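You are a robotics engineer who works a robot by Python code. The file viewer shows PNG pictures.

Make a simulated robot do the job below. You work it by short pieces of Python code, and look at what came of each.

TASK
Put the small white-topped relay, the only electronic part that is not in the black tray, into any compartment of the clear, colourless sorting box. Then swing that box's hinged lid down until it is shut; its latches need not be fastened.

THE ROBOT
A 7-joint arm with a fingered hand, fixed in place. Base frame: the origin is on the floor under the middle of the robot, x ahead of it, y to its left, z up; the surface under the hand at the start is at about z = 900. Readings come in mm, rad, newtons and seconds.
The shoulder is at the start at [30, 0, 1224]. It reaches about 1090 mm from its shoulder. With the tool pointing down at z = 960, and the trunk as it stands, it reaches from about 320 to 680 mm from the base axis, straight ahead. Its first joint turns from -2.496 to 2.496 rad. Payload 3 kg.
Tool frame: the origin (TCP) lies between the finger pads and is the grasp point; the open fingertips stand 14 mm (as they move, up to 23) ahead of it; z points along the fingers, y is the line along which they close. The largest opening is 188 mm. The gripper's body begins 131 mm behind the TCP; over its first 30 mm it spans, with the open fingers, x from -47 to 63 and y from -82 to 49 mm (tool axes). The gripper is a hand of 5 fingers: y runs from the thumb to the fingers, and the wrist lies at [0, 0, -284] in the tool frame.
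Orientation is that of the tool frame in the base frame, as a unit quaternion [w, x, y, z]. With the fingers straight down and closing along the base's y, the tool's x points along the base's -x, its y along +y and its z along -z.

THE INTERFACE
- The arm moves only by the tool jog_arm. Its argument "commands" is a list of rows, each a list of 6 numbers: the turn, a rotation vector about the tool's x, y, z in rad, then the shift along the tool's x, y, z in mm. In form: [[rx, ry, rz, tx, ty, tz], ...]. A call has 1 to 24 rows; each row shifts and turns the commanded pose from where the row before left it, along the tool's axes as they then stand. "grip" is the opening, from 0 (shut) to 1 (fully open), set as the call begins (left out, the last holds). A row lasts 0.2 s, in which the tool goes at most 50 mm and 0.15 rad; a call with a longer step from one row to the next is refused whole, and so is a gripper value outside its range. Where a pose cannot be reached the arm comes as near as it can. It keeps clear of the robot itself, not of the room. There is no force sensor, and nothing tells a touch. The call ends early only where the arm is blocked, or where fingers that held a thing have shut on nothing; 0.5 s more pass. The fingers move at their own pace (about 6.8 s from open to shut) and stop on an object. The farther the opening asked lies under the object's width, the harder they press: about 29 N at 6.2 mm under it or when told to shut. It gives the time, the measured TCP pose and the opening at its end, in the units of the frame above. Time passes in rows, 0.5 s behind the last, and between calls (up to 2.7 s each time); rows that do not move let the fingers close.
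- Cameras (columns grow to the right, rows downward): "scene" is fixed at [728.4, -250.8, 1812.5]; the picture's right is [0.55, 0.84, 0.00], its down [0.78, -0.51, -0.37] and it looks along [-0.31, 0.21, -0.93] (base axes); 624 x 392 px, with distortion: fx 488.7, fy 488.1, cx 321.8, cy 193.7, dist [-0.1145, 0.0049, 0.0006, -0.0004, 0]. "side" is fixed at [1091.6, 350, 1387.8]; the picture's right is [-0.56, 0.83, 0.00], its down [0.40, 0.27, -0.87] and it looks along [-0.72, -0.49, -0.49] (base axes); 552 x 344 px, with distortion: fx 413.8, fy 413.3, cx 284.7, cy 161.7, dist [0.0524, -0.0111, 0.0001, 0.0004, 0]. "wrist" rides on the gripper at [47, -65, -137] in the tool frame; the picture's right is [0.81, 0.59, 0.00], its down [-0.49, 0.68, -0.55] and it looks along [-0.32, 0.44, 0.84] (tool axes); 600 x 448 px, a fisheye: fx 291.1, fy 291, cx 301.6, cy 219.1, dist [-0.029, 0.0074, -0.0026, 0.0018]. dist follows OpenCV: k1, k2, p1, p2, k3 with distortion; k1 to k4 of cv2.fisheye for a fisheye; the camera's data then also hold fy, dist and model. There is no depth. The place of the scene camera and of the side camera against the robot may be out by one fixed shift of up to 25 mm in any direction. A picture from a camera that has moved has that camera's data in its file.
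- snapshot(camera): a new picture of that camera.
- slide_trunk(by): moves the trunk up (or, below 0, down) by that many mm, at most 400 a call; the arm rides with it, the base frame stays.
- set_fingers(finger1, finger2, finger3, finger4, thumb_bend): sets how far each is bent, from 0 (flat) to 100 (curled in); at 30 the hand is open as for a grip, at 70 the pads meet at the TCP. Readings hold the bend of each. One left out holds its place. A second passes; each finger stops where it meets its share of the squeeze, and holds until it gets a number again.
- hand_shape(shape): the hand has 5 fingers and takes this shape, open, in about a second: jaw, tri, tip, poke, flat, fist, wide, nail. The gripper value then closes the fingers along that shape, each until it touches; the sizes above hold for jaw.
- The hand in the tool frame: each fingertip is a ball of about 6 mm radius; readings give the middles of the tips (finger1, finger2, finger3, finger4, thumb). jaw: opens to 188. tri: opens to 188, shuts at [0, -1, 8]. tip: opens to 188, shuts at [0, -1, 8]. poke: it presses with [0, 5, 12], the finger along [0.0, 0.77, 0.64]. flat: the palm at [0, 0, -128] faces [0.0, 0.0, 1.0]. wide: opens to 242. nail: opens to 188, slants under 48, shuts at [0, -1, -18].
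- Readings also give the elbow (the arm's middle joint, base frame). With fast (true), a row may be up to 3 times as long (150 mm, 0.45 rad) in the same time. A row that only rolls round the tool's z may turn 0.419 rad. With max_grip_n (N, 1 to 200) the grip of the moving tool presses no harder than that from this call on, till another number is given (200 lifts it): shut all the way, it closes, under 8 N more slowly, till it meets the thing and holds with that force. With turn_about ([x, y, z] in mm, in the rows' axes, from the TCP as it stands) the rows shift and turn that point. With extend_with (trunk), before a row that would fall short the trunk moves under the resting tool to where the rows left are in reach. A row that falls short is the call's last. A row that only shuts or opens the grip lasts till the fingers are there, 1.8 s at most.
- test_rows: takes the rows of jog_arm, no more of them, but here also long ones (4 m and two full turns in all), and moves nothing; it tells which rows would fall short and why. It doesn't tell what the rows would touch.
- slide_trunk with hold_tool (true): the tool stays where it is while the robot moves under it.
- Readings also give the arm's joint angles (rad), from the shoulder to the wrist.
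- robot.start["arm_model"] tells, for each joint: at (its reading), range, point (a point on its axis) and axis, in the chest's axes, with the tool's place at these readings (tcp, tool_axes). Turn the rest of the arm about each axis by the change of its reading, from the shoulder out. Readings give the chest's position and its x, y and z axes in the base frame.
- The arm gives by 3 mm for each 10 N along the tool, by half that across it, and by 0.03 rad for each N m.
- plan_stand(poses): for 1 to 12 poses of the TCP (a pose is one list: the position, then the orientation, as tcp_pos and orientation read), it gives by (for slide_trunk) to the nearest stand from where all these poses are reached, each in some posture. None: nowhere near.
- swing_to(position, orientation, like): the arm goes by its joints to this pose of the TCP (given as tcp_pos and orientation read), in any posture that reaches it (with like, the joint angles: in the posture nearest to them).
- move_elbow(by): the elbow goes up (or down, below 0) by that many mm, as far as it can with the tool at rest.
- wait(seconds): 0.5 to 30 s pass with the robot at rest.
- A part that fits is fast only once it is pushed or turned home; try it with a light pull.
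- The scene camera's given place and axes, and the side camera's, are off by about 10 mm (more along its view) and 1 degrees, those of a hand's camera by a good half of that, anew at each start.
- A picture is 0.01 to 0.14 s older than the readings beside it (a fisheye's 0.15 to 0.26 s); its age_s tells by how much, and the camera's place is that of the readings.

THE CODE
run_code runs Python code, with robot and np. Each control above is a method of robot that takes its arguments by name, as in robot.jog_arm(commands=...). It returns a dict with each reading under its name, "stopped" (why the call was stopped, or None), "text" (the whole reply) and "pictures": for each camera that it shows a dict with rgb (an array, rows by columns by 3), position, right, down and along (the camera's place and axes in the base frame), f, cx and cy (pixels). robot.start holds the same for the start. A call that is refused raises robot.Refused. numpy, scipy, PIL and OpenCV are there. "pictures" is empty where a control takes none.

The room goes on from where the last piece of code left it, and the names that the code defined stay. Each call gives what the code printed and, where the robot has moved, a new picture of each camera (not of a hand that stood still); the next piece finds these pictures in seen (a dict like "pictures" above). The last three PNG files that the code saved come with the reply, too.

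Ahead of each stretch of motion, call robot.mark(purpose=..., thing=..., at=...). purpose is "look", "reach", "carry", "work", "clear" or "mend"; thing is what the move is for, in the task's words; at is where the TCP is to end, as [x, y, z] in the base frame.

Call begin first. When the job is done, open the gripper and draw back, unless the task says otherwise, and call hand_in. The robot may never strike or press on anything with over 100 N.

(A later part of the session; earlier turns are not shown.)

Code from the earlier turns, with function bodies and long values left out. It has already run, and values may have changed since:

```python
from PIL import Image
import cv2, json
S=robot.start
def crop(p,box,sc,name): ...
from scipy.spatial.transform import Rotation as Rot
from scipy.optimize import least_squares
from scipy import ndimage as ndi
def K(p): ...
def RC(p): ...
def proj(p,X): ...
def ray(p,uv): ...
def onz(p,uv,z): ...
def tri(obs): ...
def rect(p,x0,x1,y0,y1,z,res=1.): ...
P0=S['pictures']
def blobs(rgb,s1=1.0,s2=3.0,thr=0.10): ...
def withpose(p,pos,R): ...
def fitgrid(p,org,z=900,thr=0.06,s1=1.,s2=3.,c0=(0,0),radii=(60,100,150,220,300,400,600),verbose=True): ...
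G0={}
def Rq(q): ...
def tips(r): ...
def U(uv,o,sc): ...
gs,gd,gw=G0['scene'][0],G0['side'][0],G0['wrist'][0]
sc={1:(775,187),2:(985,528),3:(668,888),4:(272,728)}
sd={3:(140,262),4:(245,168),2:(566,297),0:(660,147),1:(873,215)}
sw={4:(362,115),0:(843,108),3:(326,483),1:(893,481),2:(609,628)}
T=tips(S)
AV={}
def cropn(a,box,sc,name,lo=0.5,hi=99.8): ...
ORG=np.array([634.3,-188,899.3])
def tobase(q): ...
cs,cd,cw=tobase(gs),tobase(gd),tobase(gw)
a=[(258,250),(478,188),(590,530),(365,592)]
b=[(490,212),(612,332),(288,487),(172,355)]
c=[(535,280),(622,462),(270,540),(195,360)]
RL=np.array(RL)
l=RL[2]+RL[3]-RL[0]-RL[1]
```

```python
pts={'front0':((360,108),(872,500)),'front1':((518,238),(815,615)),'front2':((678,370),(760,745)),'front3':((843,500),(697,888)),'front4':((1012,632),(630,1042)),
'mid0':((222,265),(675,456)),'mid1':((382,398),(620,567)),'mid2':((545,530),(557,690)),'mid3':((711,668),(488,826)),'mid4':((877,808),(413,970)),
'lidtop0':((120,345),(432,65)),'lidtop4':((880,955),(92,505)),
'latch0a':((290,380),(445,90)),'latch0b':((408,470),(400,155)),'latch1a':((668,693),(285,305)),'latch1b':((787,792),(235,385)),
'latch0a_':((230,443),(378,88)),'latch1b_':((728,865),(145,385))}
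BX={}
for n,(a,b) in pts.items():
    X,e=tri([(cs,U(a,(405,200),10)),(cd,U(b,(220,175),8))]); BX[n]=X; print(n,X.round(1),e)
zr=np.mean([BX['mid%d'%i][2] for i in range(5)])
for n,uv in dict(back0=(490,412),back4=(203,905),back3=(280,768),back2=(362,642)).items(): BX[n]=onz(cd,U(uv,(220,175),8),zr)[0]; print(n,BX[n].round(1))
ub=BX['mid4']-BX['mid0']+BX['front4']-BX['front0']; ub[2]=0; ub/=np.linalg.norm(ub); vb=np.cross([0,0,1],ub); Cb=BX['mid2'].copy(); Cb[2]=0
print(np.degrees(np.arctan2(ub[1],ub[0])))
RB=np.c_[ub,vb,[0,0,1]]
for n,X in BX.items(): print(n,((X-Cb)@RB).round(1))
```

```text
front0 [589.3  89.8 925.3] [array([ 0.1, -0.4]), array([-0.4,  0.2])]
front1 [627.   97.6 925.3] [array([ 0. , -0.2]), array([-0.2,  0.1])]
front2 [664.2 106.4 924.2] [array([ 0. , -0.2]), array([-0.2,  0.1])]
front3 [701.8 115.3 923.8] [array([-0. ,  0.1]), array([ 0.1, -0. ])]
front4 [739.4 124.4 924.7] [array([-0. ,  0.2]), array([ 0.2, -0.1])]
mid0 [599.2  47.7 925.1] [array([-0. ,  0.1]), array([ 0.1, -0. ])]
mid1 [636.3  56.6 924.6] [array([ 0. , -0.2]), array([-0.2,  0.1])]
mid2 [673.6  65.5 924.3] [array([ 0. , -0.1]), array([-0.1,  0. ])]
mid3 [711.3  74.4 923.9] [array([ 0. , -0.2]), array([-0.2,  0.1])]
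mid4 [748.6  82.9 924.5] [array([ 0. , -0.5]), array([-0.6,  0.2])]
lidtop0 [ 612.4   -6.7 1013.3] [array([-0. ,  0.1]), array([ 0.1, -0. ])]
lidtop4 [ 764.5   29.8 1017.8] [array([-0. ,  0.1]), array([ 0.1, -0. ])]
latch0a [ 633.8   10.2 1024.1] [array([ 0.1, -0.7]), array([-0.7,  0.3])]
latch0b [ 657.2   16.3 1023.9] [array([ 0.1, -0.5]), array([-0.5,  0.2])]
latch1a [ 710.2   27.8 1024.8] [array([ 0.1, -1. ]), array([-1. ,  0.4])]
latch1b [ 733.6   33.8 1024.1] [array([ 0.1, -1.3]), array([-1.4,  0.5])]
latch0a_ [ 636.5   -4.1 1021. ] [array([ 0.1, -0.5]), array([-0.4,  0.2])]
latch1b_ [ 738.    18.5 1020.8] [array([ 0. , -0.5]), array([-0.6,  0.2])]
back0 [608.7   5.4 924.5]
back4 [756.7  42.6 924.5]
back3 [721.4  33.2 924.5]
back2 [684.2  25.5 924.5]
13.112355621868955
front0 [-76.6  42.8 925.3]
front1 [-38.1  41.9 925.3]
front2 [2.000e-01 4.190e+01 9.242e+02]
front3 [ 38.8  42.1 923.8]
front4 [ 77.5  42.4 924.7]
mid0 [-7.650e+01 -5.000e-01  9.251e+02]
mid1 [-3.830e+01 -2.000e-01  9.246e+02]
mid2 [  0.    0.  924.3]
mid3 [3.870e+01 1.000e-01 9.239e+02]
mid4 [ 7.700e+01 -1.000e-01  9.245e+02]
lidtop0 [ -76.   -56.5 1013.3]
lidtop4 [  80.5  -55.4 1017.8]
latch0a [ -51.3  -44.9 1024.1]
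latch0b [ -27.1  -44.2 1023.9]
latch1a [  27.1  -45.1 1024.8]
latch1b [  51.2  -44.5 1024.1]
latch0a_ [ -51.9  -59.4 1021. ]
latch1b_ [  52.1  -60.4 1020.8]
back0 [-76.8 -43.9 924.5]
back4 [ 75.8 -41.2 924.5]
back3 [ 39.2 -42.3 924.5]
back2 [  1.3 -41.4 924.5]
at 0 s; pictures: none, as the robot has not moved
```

```python
print('tray',tri([(cs,(351.5,265)),(cd,(240.3,191))]),tri([(cs,(289,177)),(cd,(298,149.5))]),tri([(cs,(213,358)),(cd,(140,151))]))
print('green',tri([(cs,(509,312)),(cd,(236.5,320.5))]))
print('green lid',tri([(cs,(598,249)),(cd,(335.5,299))]))
def Rdown(yaw): return Rot.from_euler('z',yaw,degrees=True).as_matrix()@np.diag([-1.,1,-1])
def quat(R):
    q=Rot.from_matrix(R).as_quat(); return [q[3],q[0],q[1],q[2]]
def B2(u,v,z): return Cb+RB@np.array([u,v,z])
def rows_from(p,R,poses):
    rows=[]
    for p1,R1 in poses:
        rows.append([*Rot.from_matrix(R.T@R1).as_rotvec(),*(R.T@(np.array(p1)-p))]); p,R=np.array(p1),R1
    return [[float(v) for v in r] for r in rows]
last=S
def cur(): return np.array(last['tcp_pos'],float),Rq(last['orientation'])
for off in (0,180):
    poses=[([657,-109,1000],Rdown(-18.2+off)),([657,-109,917],Rdown(-18.2+off)),([650,-100,1070],Rdown(-18.2+off)),(B2(-57,21,1070),Rdown(13+off)),(B2(-57,21,935),Rdown(13+off)),(B2(-19,21,935),Rdown(13+off)),(B2(0,-80,1010),Rdown(13+off)),(B2(0,35,940),Rdown(13+off))]
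    print(robot.test_rows(commands=rows_from(*cur(),poses))['text'])
    print(robot.plan_stand(poses=[[*map(float,p),*map(float,quat(R))] for p,R in poses])['text'])
```

```text
tray (array([ 579.31363247, -112.54630711,  937.99956994]), [array([ 0.1, -1.2]), array([-1. ,  0.4])]) (array([ 371.96388456, -110.67518133,  939.17977746]), [array([ 0.2, -1.3]), array([-1. ,  0.4])]) (array([ 579.80272034, -401.5187298 ,  940.29435028]), [array([ 0. , -0.3]), array([-0.2,  0. ])])
green (array([809.88230464,  69.65388446, 925.91954625]), [array([-0. , -0.5]), array([-0.7,  0.3])])
green lid (array([ 809.43068309,  209.95305969, 1052.89033136]), [array([ 0. , -0.1]), array([-0.1,  0.1])])
would fall short: row 7 (row 7: the arm can't take that pose from this posture; short by 19.0 mm and 0.0 rad; another posture of the arm reaches the last pose; with extend_with the robot looks for a place from which the rows are in reach)
fingertips at the last pose, as now bent (base frame): [[579.0, 49.0, 933.0], [589.0, 166.0, 933.0], [703.0, 193.0, 933.0], [764.0, 92.0, 933.0], [687.0, 3.0, 933.0]]
by: None
would fall short: row 1, 2, 3, 4, 5, 6, 7, 8 (row 1: joint 3, 7 at its end (1 is at the shoulder); short by 212.0 mm and 1.518 rad; another posture of the arm reaches the last pose; with extend_with the robot looks for a place from which the rows are in reach)
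fingertips at the last pose, as now bent (base frame): [[750.0, 153.0, 933.0], [740.0, 35.0, 933.0], [625.0, 9.0, 933.0], [565.0, 110.0, 933.0], [642.0, 198.0, 933.0]]
by: None
at 0 s; pictures: scene, wrist, side
```

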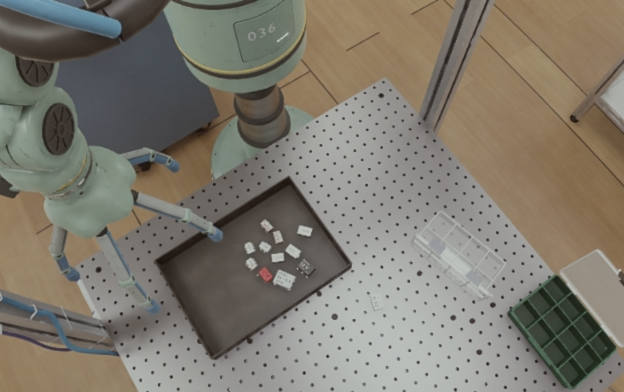

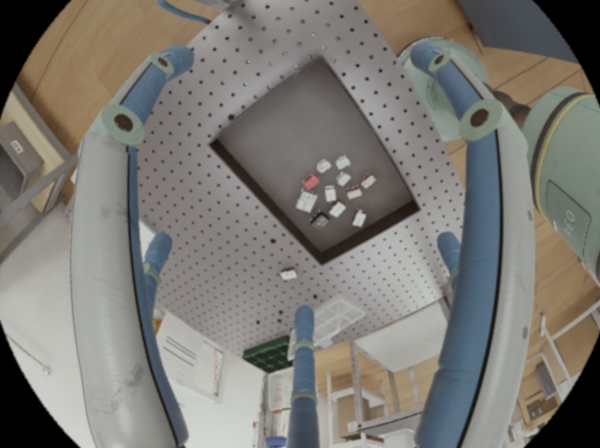

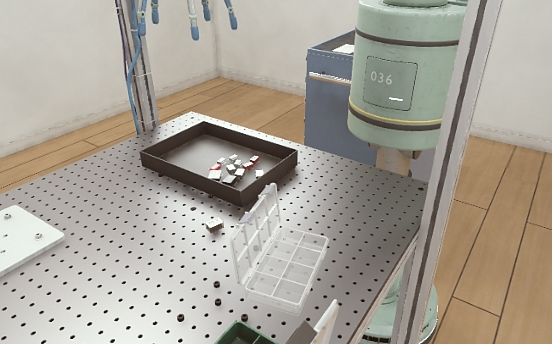

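```python
robot.mark(purpose='reach',thing='small white-topped relay',at=[657,-109,917])
last=robot.hand_shape(shape='tip'); print(last['text'])
```

```text
time: 0.9
tcp_pos: [432.0, -361.5, 1202.4]
orientation: [0.0, 0.001, 1.0, 0.0]
finger_gap: 188.0
shape: tip
bend: [0.0, 30.0, 30.0, 0.0, 30.0]
fingertips: [[134.4, -44.3, -15.8], [58.4, 81.4, 8.7], [-59.1, 81.2, 8.3], [-135.1, -43.1, -14.9], [0.5, -100.2, 7.9]]
joint angles: [0.524, 0.267, 0.152, 0.227, -0.213, 0.471, -2.281]
elbow: [284.6, -235.1, 1596.0]
trunk travel left (down, up): [-333.0, 157.0]
chest position: [-0.8, 0.0, 1309.5]
chest axes: [[1.0, 0.0, 0.0], [0.0, 1.0, 0.0], [0.0, 0.0, 1.0]]
at 1 s; pictures: scene, wrist, side
```

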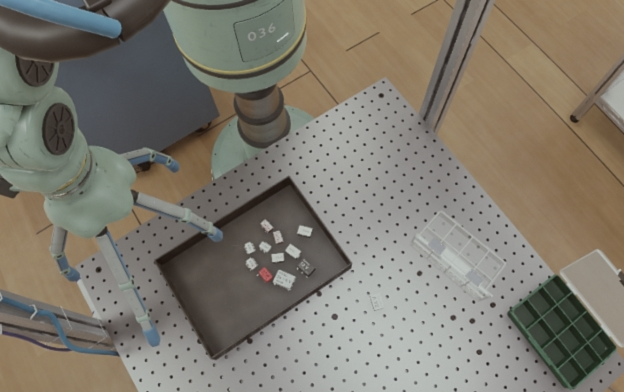

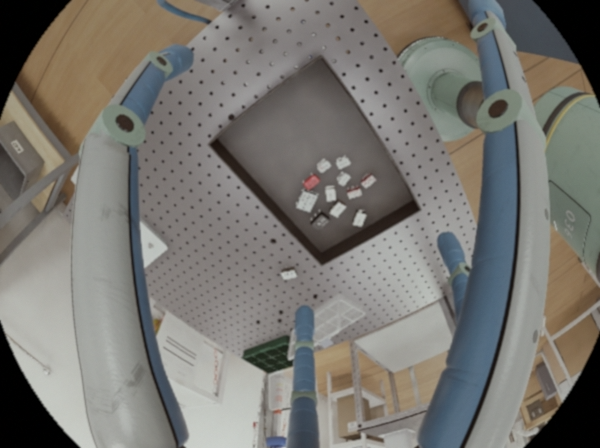

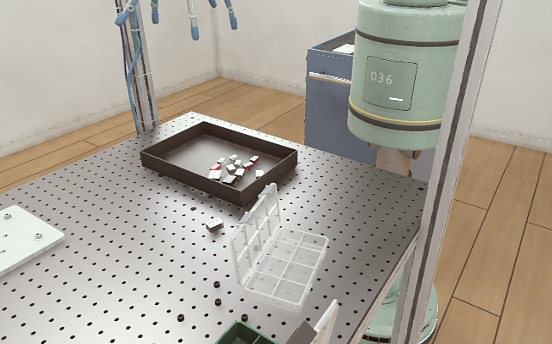

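```python
p0,R0=cur()
p1=np.array([656.4,-111.9,962.])
n=24; poses=[]
for i in range(1,n+1):
    t=i/n; s=t*t*(3-2*t)
    c=np.array([p1[0]-10,p1[1]-25,1120.])
    p=(1-s)**2*p0+2*s*(1-s)*c+s*s*p1
    poses.append((p,Rdown(-198.2*t)))
lid=np.array([B2(u,-45-15*h,925+99*h) for u in np.linspace(-80,80,33) for h in np.linspace(0,1,11)])
print('lid clearance',min(np.linalg.norm(lid-(p+R@np.array(f)),axis=1).min() for p,R in poses for f in ([139,-45,-20],[-139,-45,-20],[100,-33,-70],[-100,-33,-70],[0,-70,-40])))
rows=rows_from(p0,R0,poses)
print(np.linalg.norm(np.array(rows)[:,:3],axis=1).max(),np.linalg.norm(np.array(rows)[:,3:],axis=1).max())
t=robot.test_rows(commands=rows); print(t['text']); print(t.keys())
ext=poses[3::4]+[([656.4,-111.9,920],Rdown(-198.2)),([645,-100,1065],Rdown(-195)),(B2(-57,21,1065),Rdown(-167)),(B2(-57,21,935),Rdown(-167)),(B2(-57,21,1060),Rdown(-167)),(B2(-40,-60,1060),Rdown(-167)),(B2(-40,-60,1010),Rdown(-167)),(B2(-40,40,945),Rdown(-167))]
print(robot.test_rows(commands=rows_from(p0,R0,ext))['text'])
```

```text
lid clearance 29.545729991820124
0.14413510739386556 28.685073826241137
every row is in reach
fingertips at the last pose, as now bent (base frame): [[797.0, -111.0, 978.0], [686.0, -206.0, 955.0], [574.0, -169.0, 955.0], [541.0, -27.0, 977.0], [686.0, -15.0, 955.0]]
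dict_keys(['stopped', 'text', 'every row is in reach', 'fingertips at the last pose, as now bent (base frame)', 'pictures'])
every row is in reach
fingertips at the last pose, as now bent (base frame): [[746.0, 170.0, 960.0], [700.0, 31.0, 937.0], [585.0, 4.0, 937.0], [483.0, 109.0, 960.0], [602.0, 194.0, 937.0]]
at 1 s; pictures: scene, wrist, side
```

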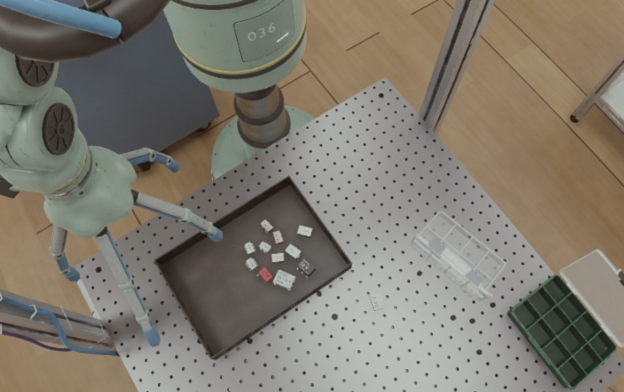

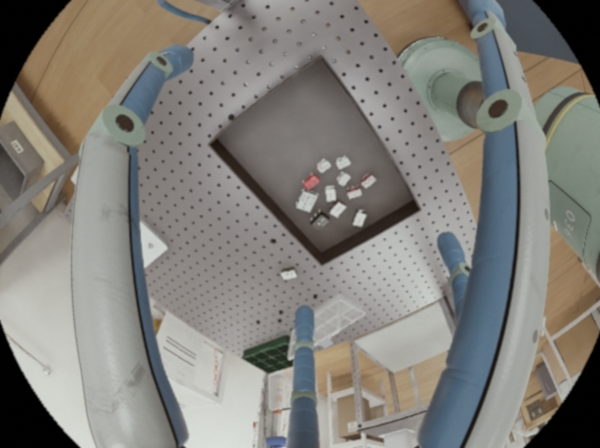

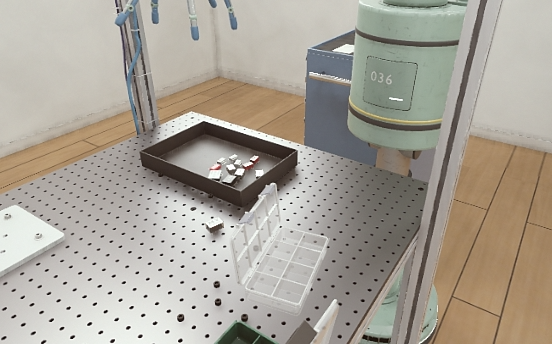

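```python
poses=[]
for i in range(1,n+1):
    t=i/n; s=t*t*(3-2*t)
    c=np.array([p1[0]-25,p1[1]-55,1170.])
    p=(1-s)**2*p0+2*s*(1-s)*c+s*s*p1
    poses.append((p,Rdown(-198.2*t)))
print('lid clearance',min(np.linalg.norm(lid-(p+R@np.array(f)),axis=1).min() for p,R in poses for f in ([139,-45,-20],[-139,-45,-20],[100,-33,-70],[-100,-33,-70])))
rows=rows_from(p0,R0,poses)
t=robot.test_rows(commands=rows); print(t['text'][:200])
if t['text'].startswith('every'):
    robot.mark(purpose='reach',thing='small white-topped relay',at=[656,-112,921])
    last=robot.jog_arm(commands=rows,grip=36/188); print(last['text'])
```

```text
lid clearance 44.142965295030194
every row is in reach
fingertips at the last pose, as now bent (base frame): [[797.0, -111.0, 978.0], [686.0, -206.0, 955.0], [574.0, -169.0, 955.0], [541.0, -27.0, 977.0], [686.0, -16.0, 955.0]]
time: 3.3
tcp_pos: [431.7, -350.7, 1187.0]
orientation: [-0.005, 0.197, 0.98, 0.002]
finger_gap: 37.5
shape: tip
bend: [0.0, 62.0, 62.0, 0.0, 62.0]
fingertips: [[135.1, -43.9, -16.2], [14.7, 19.2, 7.7], [-15.1, 20.1, 7.2], [-134.3, -43.5, -15.4], [-0.3, -26.8, 8.0]]
joint angles: [0.527, 0.269, 0.145, 0.243, -0.204, 0.456, -1.866]
elbow: [293.0, -231.8, 1586.0]
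joints allow a turn about the tool's z of: [4.887, -1.047]
trunk travel left (down, up): [-332.0, 158.0]
chest position: [-0.8, 0.0, 1309.1]
chest axes: [[1.0, 0.0, 0.0], [0.0, 1.0, 0.0], [0.0, 0.0, 1.0]]
stopped in row 5: the arm was blocked; the commanded pose is now the measured one
at 3 s; pictures: scene, wrist, side
```

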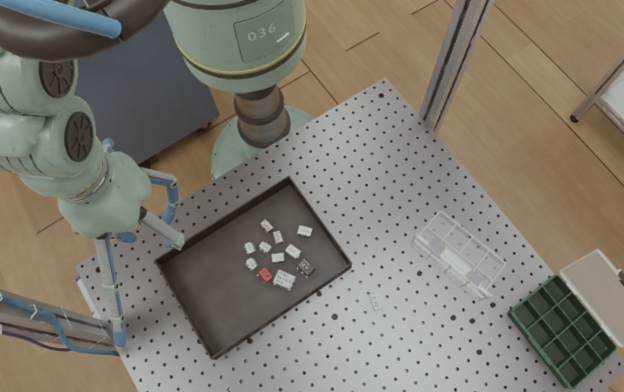

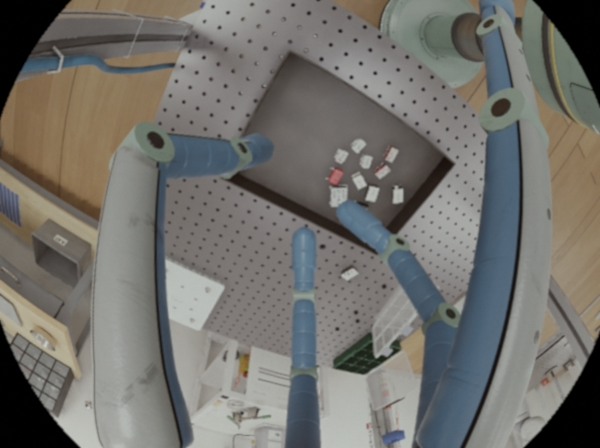

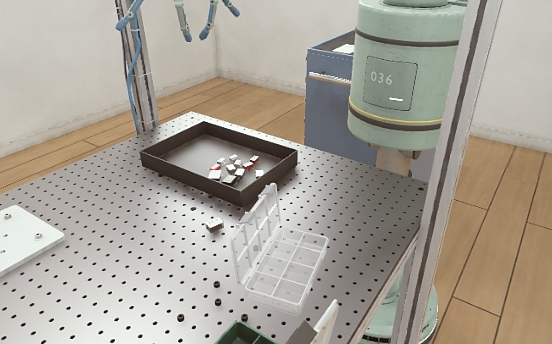

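```python
print(tips(last).round(0))
for p,R in poses[:6]: print(p.round(1))
print('post base',onz(cd,[(141,132),(159,127)],900).round(0),onz(cs,[(107,322),(112,345)],900).round(0))
print('post2',onz(cs,[(420,118),(434,133)],900).round(0))
AM=S['arm_model']
def fk(q,chest):
    pts=[np.array(p,float) for p in AM['point']]+[np.array(AM['tcp'],float)]; ax=[np.array(a)/np.linalg.norm(a) for a in AM['axis']]; R=np.array(AM['tool_axes']).T
    for i in range(7):
        M=Rot.from_rotvec(np.array(ax[i])*(q[i]-AM['at'][i])*np.linalg.norm(AM['axis'][i])).as_matrix()
        for j in range(i+1,8): pts[j]=pts[i]+M@(pts[j]-pts[i])
        for j in range(i+1,7): ax[j]=M@ax[j]
        R=M@R
    return np.array(pts)+chest,R
print(fk(last['joint angles'],np.array(last['chest position']))[0].round(0))
print(proj(cs,fk(last['joint angles'],np.array(last['chest position']))[0]).round(0))
crop(seen['scene'],(0,0,312,392),3,'a.png'); crop(seen['side'],(80,0,280,150),5,'b.png'); crop(seen['wrist'],(0,0,600,448),2,'c.png')
```

```text
[[ 290. -339. 1205.]
 [ 425. -327. 1179.]
 [ 453. -338. 1180.]
 [ 539. -443. 1201.]
 [ 422. -375. 1179.]]
[ 434.  -359.5 1202.1]
[ 439.8 -353.9 1201.1]
[ 448.8 -345.  1199.3]
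[ 460.6 -333.4 1196.6]
[ 474.5 -319.6 1192.9]
[ 490.1 -304.1 1188. ]
post base [[ 460. -553.  900.]
 [ 410. -539.  900.]] [[ 409. -542.  900.]
 [ 452. -553.  900.]]
post2 [[401. 196. 900.]
 [446. 198. 900.]]
[[  29.    0. 1224.]
 [  70.  -24. 1420.]
 [ 140.  -75. 1503.]
 [ 288. -234. 1593.]
 [ 333. -272. 1580.]
 [ 429. -352. 1472.]
 [ 428. -351. 1412.]
 [ 425. -348. 1189.]]
[[ 223.  -76.]
 [ 197. -171.]
 [ 169. -198.]
 [  37. -160.]
 [  15.  -96.]
 [  31.  124.]
 [  66.  155.]
 [ 149.  225.]]
at 3 s; pictures: a.png, b.png, c.png
```

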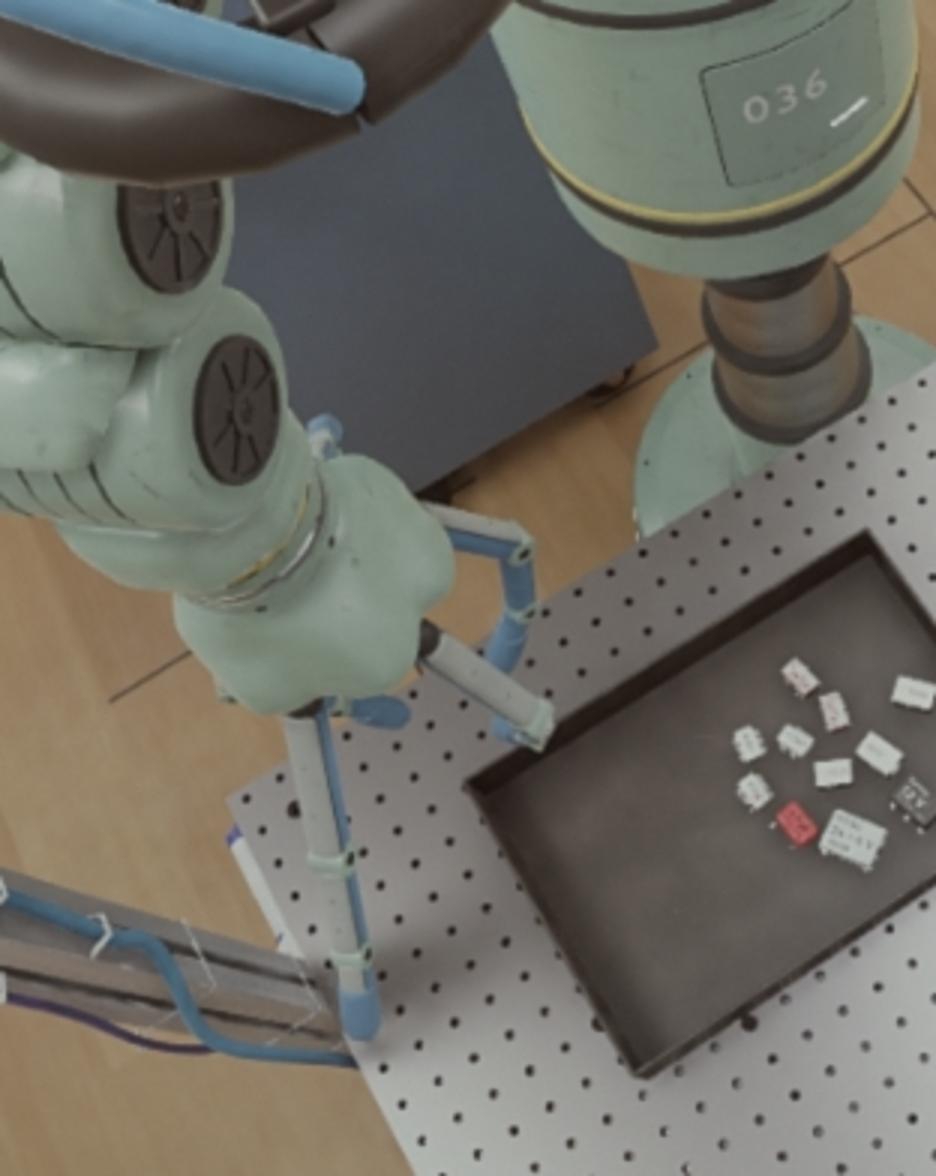

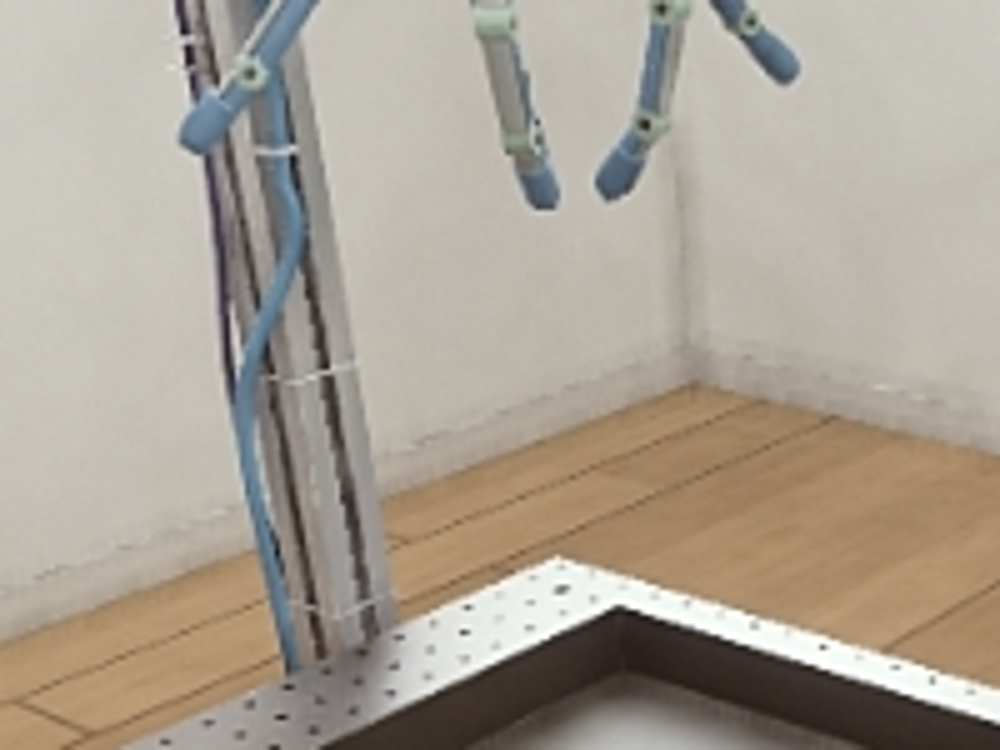

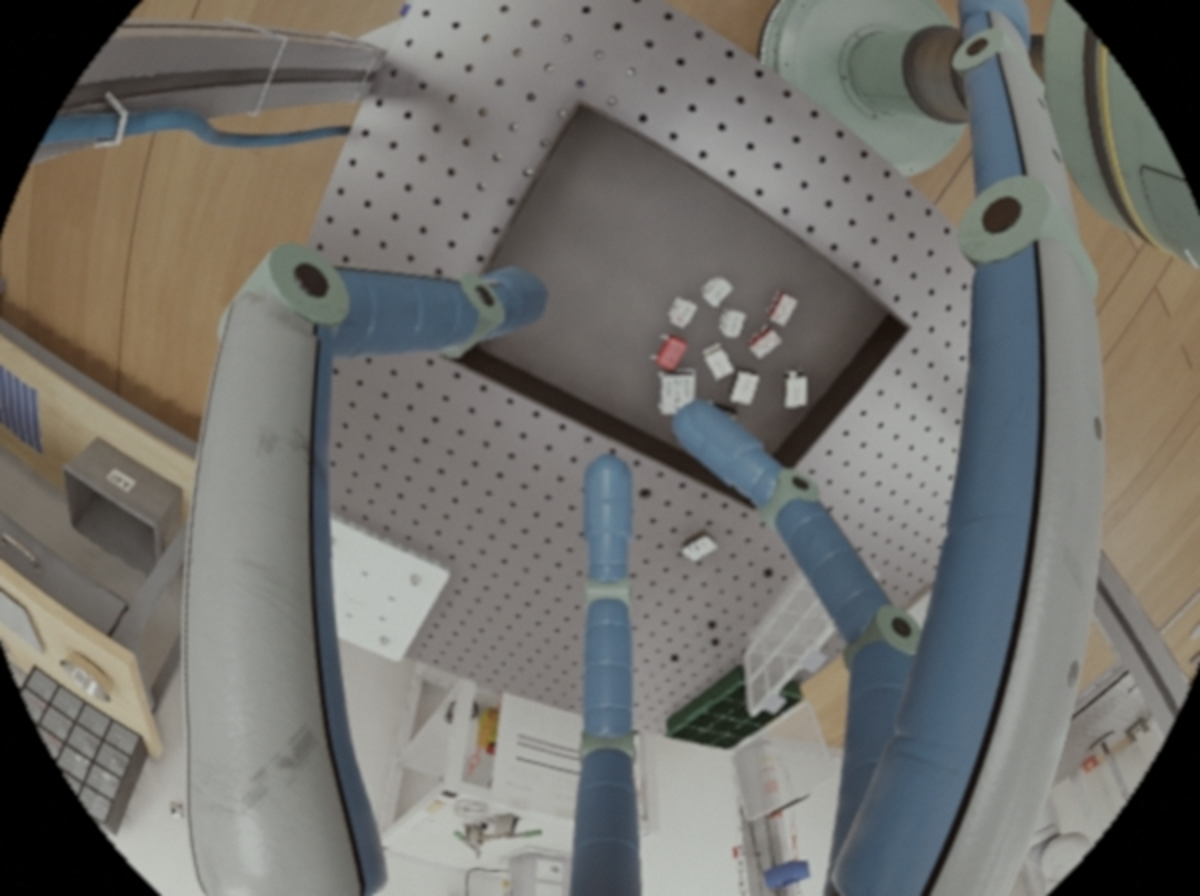

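```python
d=np.abs(seen['scene']['rgb'].astype(float)-P0['scene']['rgb']).mean(2)
print('ring diff',d[5:45,20:100].mean(),'arm diff',d[80:180,20:100].mean())
ring=[(0,49),(25,58.5),(50,61),(85,56),(120,42),(150,21),(170,0)]
for z in (1500,1550,1600,1650,1700):
    X=onz(cs,ring,z)[:,:2]; A=np.c_[2*X,np.ones(len(X))]; s=np.linalg.lstsq(A,(X**2).sum(1),rcond=None)[0]
    print(z,s[:2].round(0),np.sqrt(s[2]+s[0]**2+s[1]**2).round(0),X[[0,3,-1]].round(0).tolist())
cropn(AV['scene'],(0,0,220,130),5,'a.png',0,99)
cropn(AV['scene'],(380,0,624,150),4,'b.png',0,100)
crop(seen['side'],(0,0,552,344),2,'c.png')
```

```text
ring diff 0.8519791666666666 arm diff 27.115833333333335
1500 [ 333. -256.] 94.0 [[370.0, -342.0], [422.0, -286.0], [413.0, -206.0]]
1550 [ 398. -257.] 78.0 [[428.0, -329.0], [472.0, -282.0], [464.0, -215.0]]
1600 [ 462. -259.] 62.0 [[487.0, -316.0], [522.0, -278.0], [515.0, -225.0]]
1650 [ 527. -260.] 47.0 [[545.0, -303.0], [571.0, -275.0], [566.0, -235.0]]
1700 [ 591. -261.] 31.0 [[603.0, -290.0], [621.0, -271.0], [618.0, -245.0]]
at 3 s; pictures: a.png, b.png, c.png
```

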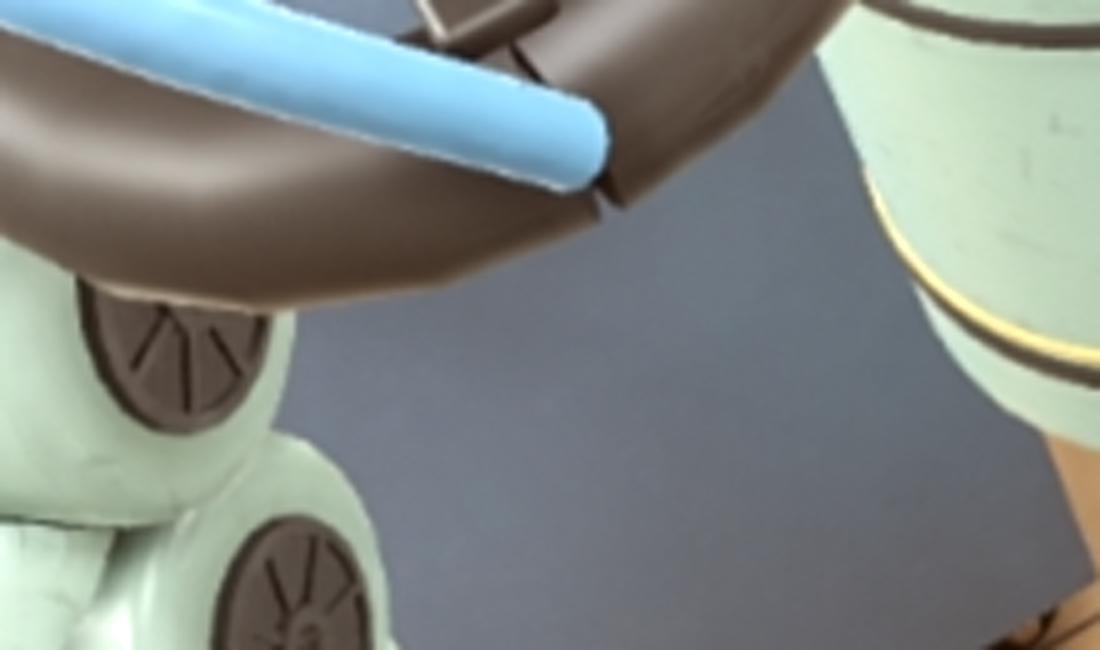

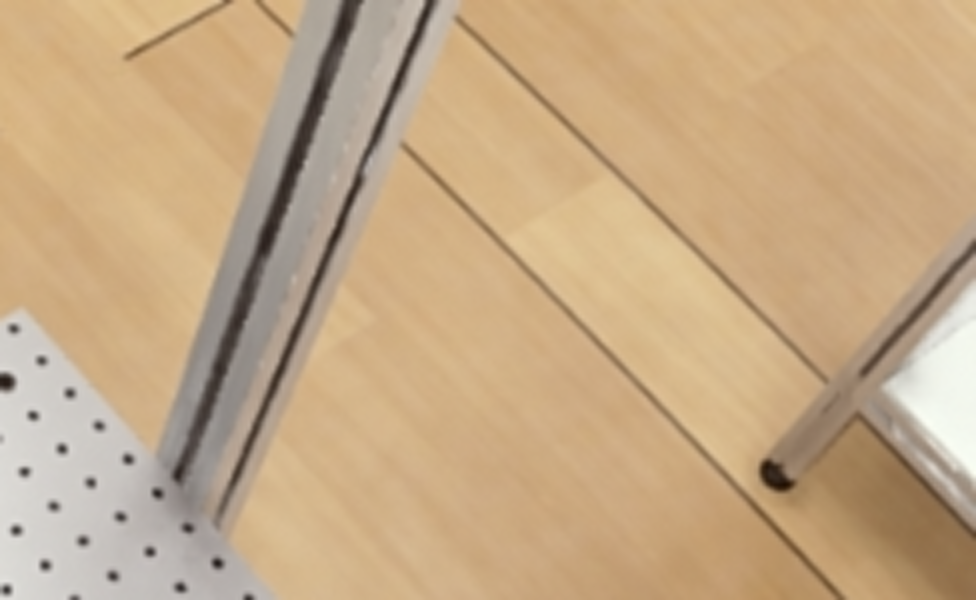

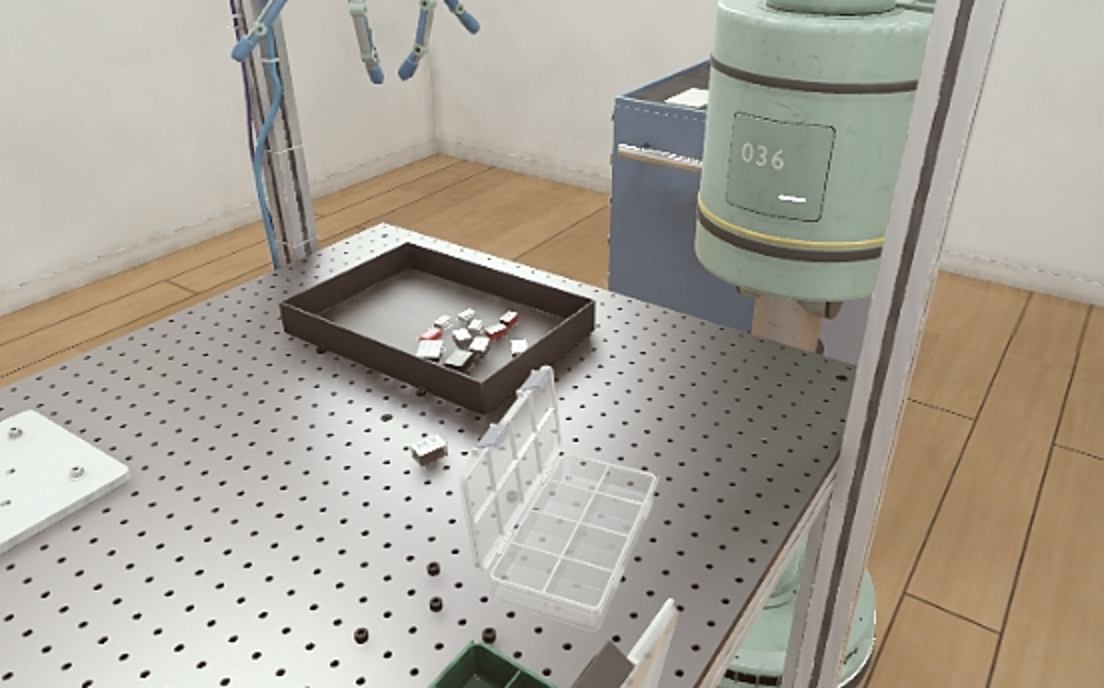

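```python
lo,hi=np.array(AM['range']).T
def ik(p,R,q0,chest):
    def f(q):
        P,Rr=fk(q,chest); return np.r_[P[-1]-p,200*Rot.from_matrix(Rr.T@R).as_rotvec(),2*(q-q0)*np.array([1,3,2,4,1,3,.2])]
    return least_squares(f,np.clip(q0,lo+1e-4,hi-1e-4),bounds=(lo,hi)).x
def armline(P): return np.vstack([np.linspace(P[i],P[i+1],12) for i in range(6)])
def ringdist(L,c=(455,-259),r=70,zb=1575):
    h=np.maximum(np.linalg.norm(L[:,:2]-c,axis=1)-r,0); v=np.maximum(zb-L[:,2],0); return np.hypot(h,v).min()
chest=np.array(last['chest position'])
print('start',ringdist(armline(fk(S['joint angles'],chest)[0])),'now',ringdist(armline(fk(last['joint angles'],chest)[0])))
for dz in (0,-60):
  q=np.array(last['joint angles']); print('trunk',dz)
  for p,y in [([425,-355,1140],-30),([425,-355,1080],-45),([440,-345,1030],-70),([500,-300,1005],-110),([570,-235,995],-150),([630,-160,980],-185),([656,-112,962],-198),([656,-112,918],-198),([640,-90,1055],-195),(B2(-57,21,1055),-167),(B2(-57,21,938),-167),(B2(-40,-70,1010),-167)]:
    q=ik(np.array(p,float),Rdown(y),q,chest+[0,0,dz]); P,_=fk(q,chest+[0,0,dz]); L=armline(P)
    print(np.round(p),q.round(2),P[3].round(0),P[4].round(0),'ring',ringdist(L).round(0),'post2',np.linalg.norm(L[:,:2]-[425,200],axis=1).min().round(0))
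```

```text
start 38.59121417059608 now 40.278587475232435
trunk 0
[ 425 -355 1140] [ 0.53  0.3   0.16  0.25 -0.21  0.41 -1.75] [ 296. -245. 1565.] [ 340. -282. 1545.] ring 56.0 post2 394.0
[ 425 -355 1080] [ 0.52  0.34  0.17  0.24 -0.19  0.37 -1.51] [ 310. -254. 1522.] [ 351. -290. 1496.] ring 86.0 post2 390.0
[ 440 -345 1030] [ 0.48  0.39  0.16  0.22 -0.14  0.36 -1.07] [ 329. -248. 1478.] [ 369. -284. 1450.] ring 112.0 post2 384.0
[ 500 -300 1005] [ 0.4   0.43  0.12  0.16 -0.07  0.4  -0.25] [ 366. -208. 1437.] [ 412. -240. 1415.] ring 141.0 post2 366.0
[ 570 -235  995] [ 0.31  0.48  0.06  0.07 -0.01  0.48  0.62] [ 393. -155. 1384.] [ 448. -179. 1375.] ring 197.0 post2 336.0
[ 630 -160  980] [ 0.21  0.54  0.03 -0.03  0.    0.53  1.4 ] [ 401.  -99. 1325.] [ 459. -115. 1330.] ring 256.0 post2 295.0
[ 656 -112  962] [ 0.12  0.55  0.03 -0.03  0.    0.51  1.71] [ 405.  -67. 1315.] [ 464.  -78. 1318.] ring 280.0 post2 267.0
[ 656 -112  918] [ 0.12  0.58  0.03 -0.03  0.01  0.47  1.71] [ 396.  -66. 1289.] [ 455.  -76. 1288.] ring 301.0 post2 267.0
[ 640  -90 1055] [ 0.09  0.5   0.03 -0.03 -0.    0.59  1.69] [ 419.  -57. 1371.] [ 478.  -66. 1383.] ring 229.0 post2 256.0
[ 613.   73. 1055.] [ 0.28  0.49 -0.28 -0.04  0.05  0.6   1.65] [ 405.    8. 1368.] [ 461.   26. 1381.] ring 277.0 post2 177.0
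[613.  73. 938.] [-0.17  0.57  0.02 -0.03  0.    0.52  1.47] [ 402.   45. 1299.] [ 463.   53. 1299.] ring 343.0 post2 150.0
[ 650.  -12. 1010.] [-0.04  0.52  0.03 -0.03 -0.    0.55  1.32] [ 418.   -7. 1343.] [ 478.   -8. 1351.] ring 288.0 post2 207.0
trunk -60
[ 425 -355 1140] [ 0.54  0.26  0.14  0.24 -0.21  0.46 -1.75] [ 282. -234. 1540.] [ 327. -273. 1528.] ring 75.0 post2 398.0
[ 425 -355 1080] [ 0.53  0.3   0.16  0.25 -0.21  0.41 -1.49] [ 296. -245. 1505.] [ 340. -282. 1485.] ring 102.0 post2 394.0
[ 440 -345 1030] [ 0.49  0.34  0.16  0.24 -0.18  0.39 -1.04] [ 318. -244. 1467.] [ 360. -279. 1442.] ring 128.0 post2 387.0
[ 500 -300 1005] [ 0.39  0.38  0.13  0.19 -0.11  0.41 -0.24] [ 359. -206. 1430.] [ 406. -238. 1410.] ring 151.0 post2 367.0
[ 570 -235  995] [ 0.29  0.42  0.07  0.11 -0.04  0.47  0.62] [ 394. -155. 1385.] [ 449. -179. 1376.] ring 196.0 post2 335.0
[ 630 -160  980] [ 0.21  0.5   0.03 -0.03 -0.    0.58  1.4 ] [ 409. -101. 1302.] [ 466. -116. 1313.] ring 272.0 post2 295.0
[ 656 -112  962] [ 0.12  0.51  0.03 -0.03 -0.    0.55  1.71] [ 414.  -69. 1291.] [ 473.  -79. 1300.] ring 296.0 post2 267.0
[ 656 -112  918] [ 0.12  0.54  0.03 -0.03  0.    0.52  1.71] [ 408.  -68. 1264.] [ 467.  -78. 1269.] ring 325.0 post2 267.0
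[ 640  -90 1055] [ 0.1   0.45  0.02 -0.02 -0.01  0.62  1.69] [ 422.  -59. 1356.] [ 480.  -67. 1372.] ring 237.0 post2 257.0
[ 613.   73. 1055.] [ 0.29  0.42 -0.3   0.02  0.17  0.58  1.66] [ 407.    6. 1377.] [ 464.   25. 1388.] ring 278.0 post2 179.0
[613.  73. 938.] [ 0.14  0.51 -0.19 -0.    0.01  0.53  1.59] [ 410.   22. 1292.] [ 469.   37. 1294.] ring 335.0 post2 169.0
[ 650.  -12. 1010.] [-0.03  0.49  0.02 -0.03 -0.01  0.6   1.33] [ 424.   -8. 1320.] [ 483.   -9. 1334.] ring 302.0 post2 208.0
at 3 s; pictures: none, as the robot has not moved
```

```python
def bez(P,s):
    P=[np.array(p,float) for p in P]
    while len(P)>1: P=[a*(1-s)+b*s for a,b in zip(P,P[1:])]
    return P[0]
p0,R0=cur(); y0=np.degrees(np.arctan2(-R0[0,1],R0[1,1])); print(y0)
p1=np.array([656.4,-111.9,955.])
poses=[]; q=np.array(last['joint angles'])
for i in range(1,25):
    t=i/24; s=0.6*t*t*(3-2*t)+0.4*t
    p=bez([p0,[415,-358,950],[640,-250,1090],p1],s); y=y0+(-198.2-y0)*min(1,max(0,(i-.5)/21.5))
    R=Rdown(y); poses.append((p,R))
    q=ik(p,R,q,chest); L=armline(fk(q,chest)[0])
    F=np.array([p+R@np.array(f) for f in ([135,-44,-16],[-135,-44,-16],[100,-33,-70],[-100,-33,-70],[0,-27,8],[0,-60,-50])])
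    print(i,p.round(0),round(y),'ring',ringdist(L).round(0),'lid',min(np.linalg.norm(lid-f,axis=1).min() for f in F).round(0),'ymin',F[:,1].min().round(0),'zmin',F[:,2].min().round(0))
rows=rows_from(p0,R0,poses)
print(np.linalg.norm(np.array(rows)[:,:3],axis=1).max(),np.linalg.norm(np.array(rows)[:,3:],axis=1).max())
print(robot.test_rows(commands=rows)['text'])
```

```text
-22.732868103979285
1 [ 431. -351. 1173.] -27 ring 44.0 lid 435.0 ymin -451.0 zmin 1165.0
2 [ 431. -351. 1157.] -35 ring 48.0 lid 429.0 ymin -464.0 zmin 1149.0
3 [ 432. -350. 1139.] -43 ring 52.0 lid 423.0 ymin -475.0 zmin 1131.0
4 [ 434. -349. 1121.] -51 ring 59.0 lid 408.0 ymin -482.0 zmin 1113.0
5 [ 439. -346. 1103.] -59 ring 68.0 lid 379.0 ymin -485.0 zmin 1095.0
6 [ 446. -343. 1087.] -68 ring 77.0 lid 348.0 ymin -484.0 zmin 1079.0
7 [ 455. -337. 1072.] -76 ring 85.0 lid 315.0 ymin -479.0 zmin 1064.0
8 [ 467. -330. 1060.] -84 ring 94.0 lid 281.0 ymin -469.0 zmin 1052.0
9 [ 481. -322. 1050.] -92 ring 103.0 lid 245.0 ymin -455.0 zmin 1042.0
10 [ 496. -311. 1043.] -100 ring 113.0 lid 210.0 ymin -436.0 zmin 1035.0
11 [ 514. -299. 1037.] -108 ring 125.0 lid 177.0 ymin -413.0 zmin 1029.0
12 [ 532. -286. 1033.] -117 ring 138.0 lid 148.0 ymin -387.0 zmin 1025.0
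13 [ 550. -271. 1029.] -125 ring 155.0 lid 127.0 ymin -357.0 zmin 1021.0
14 [ 568. -255. 1026.] -133 ring 174.0 lid 118.0 ymin -324.0 zmin 1018.0
15 [ 585. -239. 1023.] -141 ring 200.0 lid 119.0 ymin -290.0 zmin 1015.0
16 [ 601. -222. 1019.] -149 ring 219.0 lid 121.0 ymin -253.0 zmin 1011.0
17 [ 615. -205. 1014.] -157 ring 225.0 lid 125.0 ymin -216.0 zmin 1006.0
18 [ 627. -188. 1007.] -166 ring 232.0 lid 124.0 ymin -181.0 zmin 999.0
19 [ 636. -172. 1000.] -174 ring 240.0 lid 106.0 ymin -150.0 zmin 992.0
20 [ 644. -157.  991.] -182 ring 250.0 lid 93.0 ymin -130.0 zmin 983.0
21 [ 649. -143.  981.] -190 ring 259.0 lid 83.0 ymin -128.0 zmin 973.0
22 [ 653. -130.  972.] -198 ring 269.0 lid 72.0 ymin -131.0 zmin 964.0
23 [ 655. -120.  963.] -198 ring 277.0 lid 61.0 ymin -120.0 zmin 955.0
24 [ 656. -112.  955.] -198 ring 285.0 lid 54.0 ymin -112.0 zmin 947.0
0.14244089212170868 24.10319857197242
every row is in reach
fingertips at the last pose, as now bent (base frame): [[798.0, -113.0, 970.0], [664.0, -136.0, 946.0], [636.0, -127.0, 946.0], [542.0, -28.0, 970.0], [665.0, -87.0, 946.0]]
at 3 s; pictures: scene, wrist, side
```

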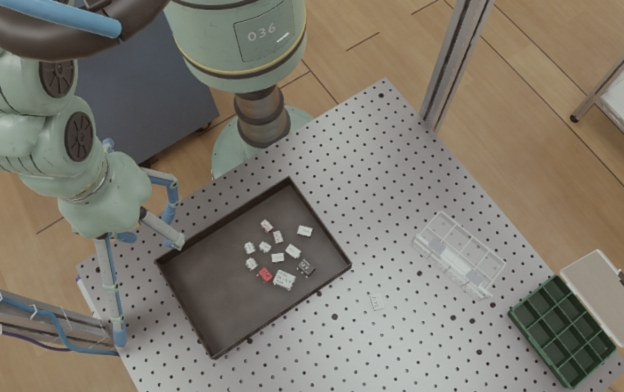

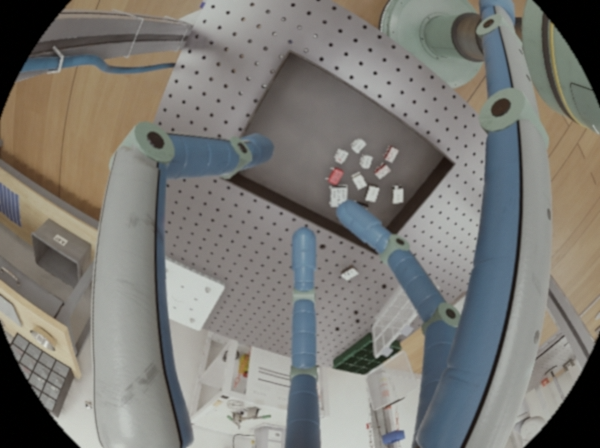

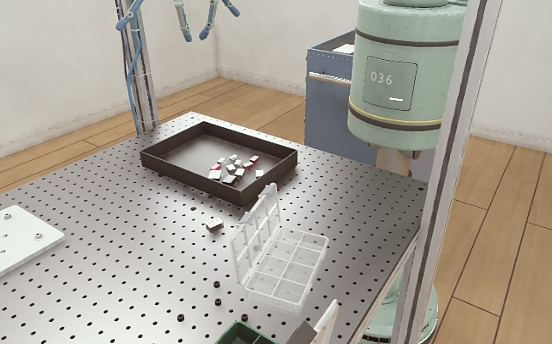

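```python
poses=[]
for i in range(1,25):
    t=i/24; s=0.6*t*t*(3-2*t)+0.4*t
    p=bez([p0,[375,-352,945],[640,-250,1080],p1],s); y=y0+(-198.2-y0)*min(1,max(0,(i-.5)/21.5))
    poses.append((p,Rdown(y)))
rows=rows_from(p0,R0,poses)
t=robot.test_rows(commands=rows); print(t['text'][:200])
if t['text'].startswith('every'):
    robot.mark(purpose='reach',thing='small white-topped relay',at=[656,-112,918])
    last=robot.jog_arm(commands=rows); print(last['text'])
```

```text
every row is in reach
fingertips at the last pose, as now bent (base frame): [[799.0, -112.0, 970.0], [665.0, -135.0, 946.0], [636.0, -126.0, 946.0], [542.0, -28.0, 970.0], [665.0, -86.0, 946.0]]
time: 8.7
tcp_pos: [656.8, -111.5, 954.3]
orientation: [0.002, 0.987, -0.158, -0.001]
finger_gap: 34.9
shape: tip
bend: [0.0, 62.0, 62.0, 0.0, 62.0]
fingertips: [[135.9, -44.1, -16.2], [14.1, 18.4, 7.9], [-14.8, 19.1, 7.8], [-136.0, -44.3, -15.9], [0.3, -23.9, 8.0]]
joint angles: [0.047, 0.552, 0.087, 0.023, 0.012, 0.466, 1.667]
elbow: [470.2, -67.3, 1347.9]
joints allow a turn about the tool's z of: [1.396, -4.712]
trunk travel left (down, up): [-332.0, 158.0]
chest position: [-0.9, -0.1, 1309.1]
chest axes: [[1.0, 0.0, 0.0001], [0.0, 1.0, 0.0001], [-0.0001, -0.0001, 1.0]]
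at 9 s; pictures: scene, wrist, side
```

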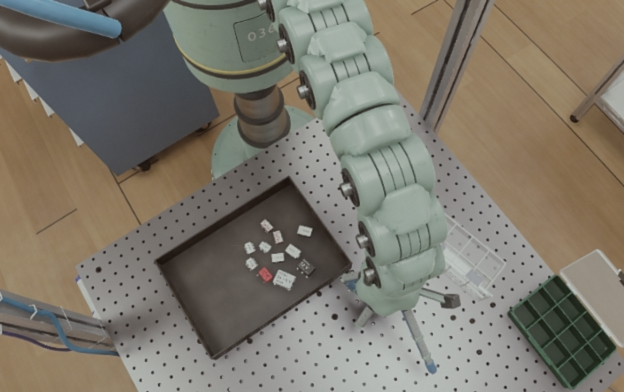

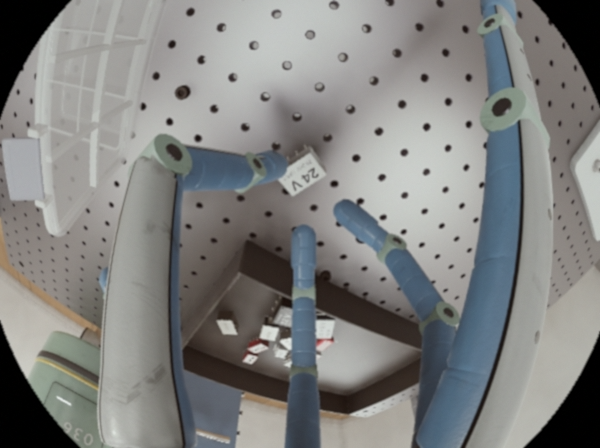

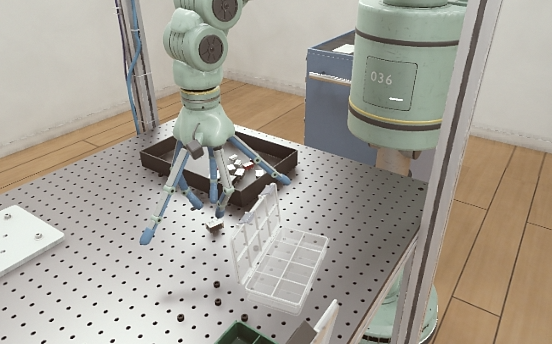

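```python
def avg(k,n=6):
    ps=[robot.snapshot(camera=k)['pictures'][k] for _ in range(n)]
    p=dict(ps[-1]); p['rgb']=np.mean([x['rgb'].astype(float) for x in ps],0).round().astype(np.uint8); return p
# hand-eye correction from the start picture
dR=RC(P0['wrist']).T@RC(cw); dP=RC(P0['wrist']).T@(cw['position']-P0['wrist']['position']); print(dP)
def wristcal(p):
    pp=withpose(p,p['position']+RC(p)@dP,RC(p)@dR)
    c=onz(pp,(300,170),ORG[2])[0]-ORG
    q,N,B=fitgrid(pp,ORG[:2],ORG[2],thr=0.08,s1=2.,s2=5.,c0=c[:2],radii=(100,100,150,220,300))
    return tobase(q)
W1=avg('wrist'); D1=avg('side'); w1=wristcal(W1); r1=last
print(W1['position'],w1['position'])
def overlay(img,cam,X,box,sc,name,rad=None,norm=False):
    a=cv2.resize(img['rgb'][box[1]:box[3],box[0]:box[2]],None,fx=sc,fy=sc,interpolation=cv2.INTER_CUBIC)
    if norm:
        l,h=np.percentile(a,[2,99.8]); a=(np.clip((a-l)/(h-l),0,1)*255).astype(np.uint8)
    for i,(x,uv) in enumerate(zip(X,proj(cam,X))):
        c=tuple(int(round(v)) for v in (uv-box[:2]+.5)*sc-.5); cv2.circle(a,c,2,(255,0,0),-1)
        if rad is not None and rad[i]: cv2.circle(a,c,int(rad[i]*cam['f']/np.linalg.norm(x-cam['position'])*sc),(255,255,0),1)
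    Image.fromarray(a).save(name)
X=np.vstack([tips(last),RL]); rad=[6]*5+[0]*4
overlay(W1,w1,X,(240,120,380,260),7,'a.png',rad); overlay(D1,cd,X,(130,160,300,255),7,'b.png',rad)
```

```text
[ 0.58044996 -2.78605145  1.35682602]
132 med 0.217 [ 0.6 -2.9 -1.6] [0.04 0.21 0.04]
[ 722.5  -63.7 1091.3] [ 724.69998895  -66.10191336 1086.99404465]
at 9 s; pictures: a.png, b.png
```

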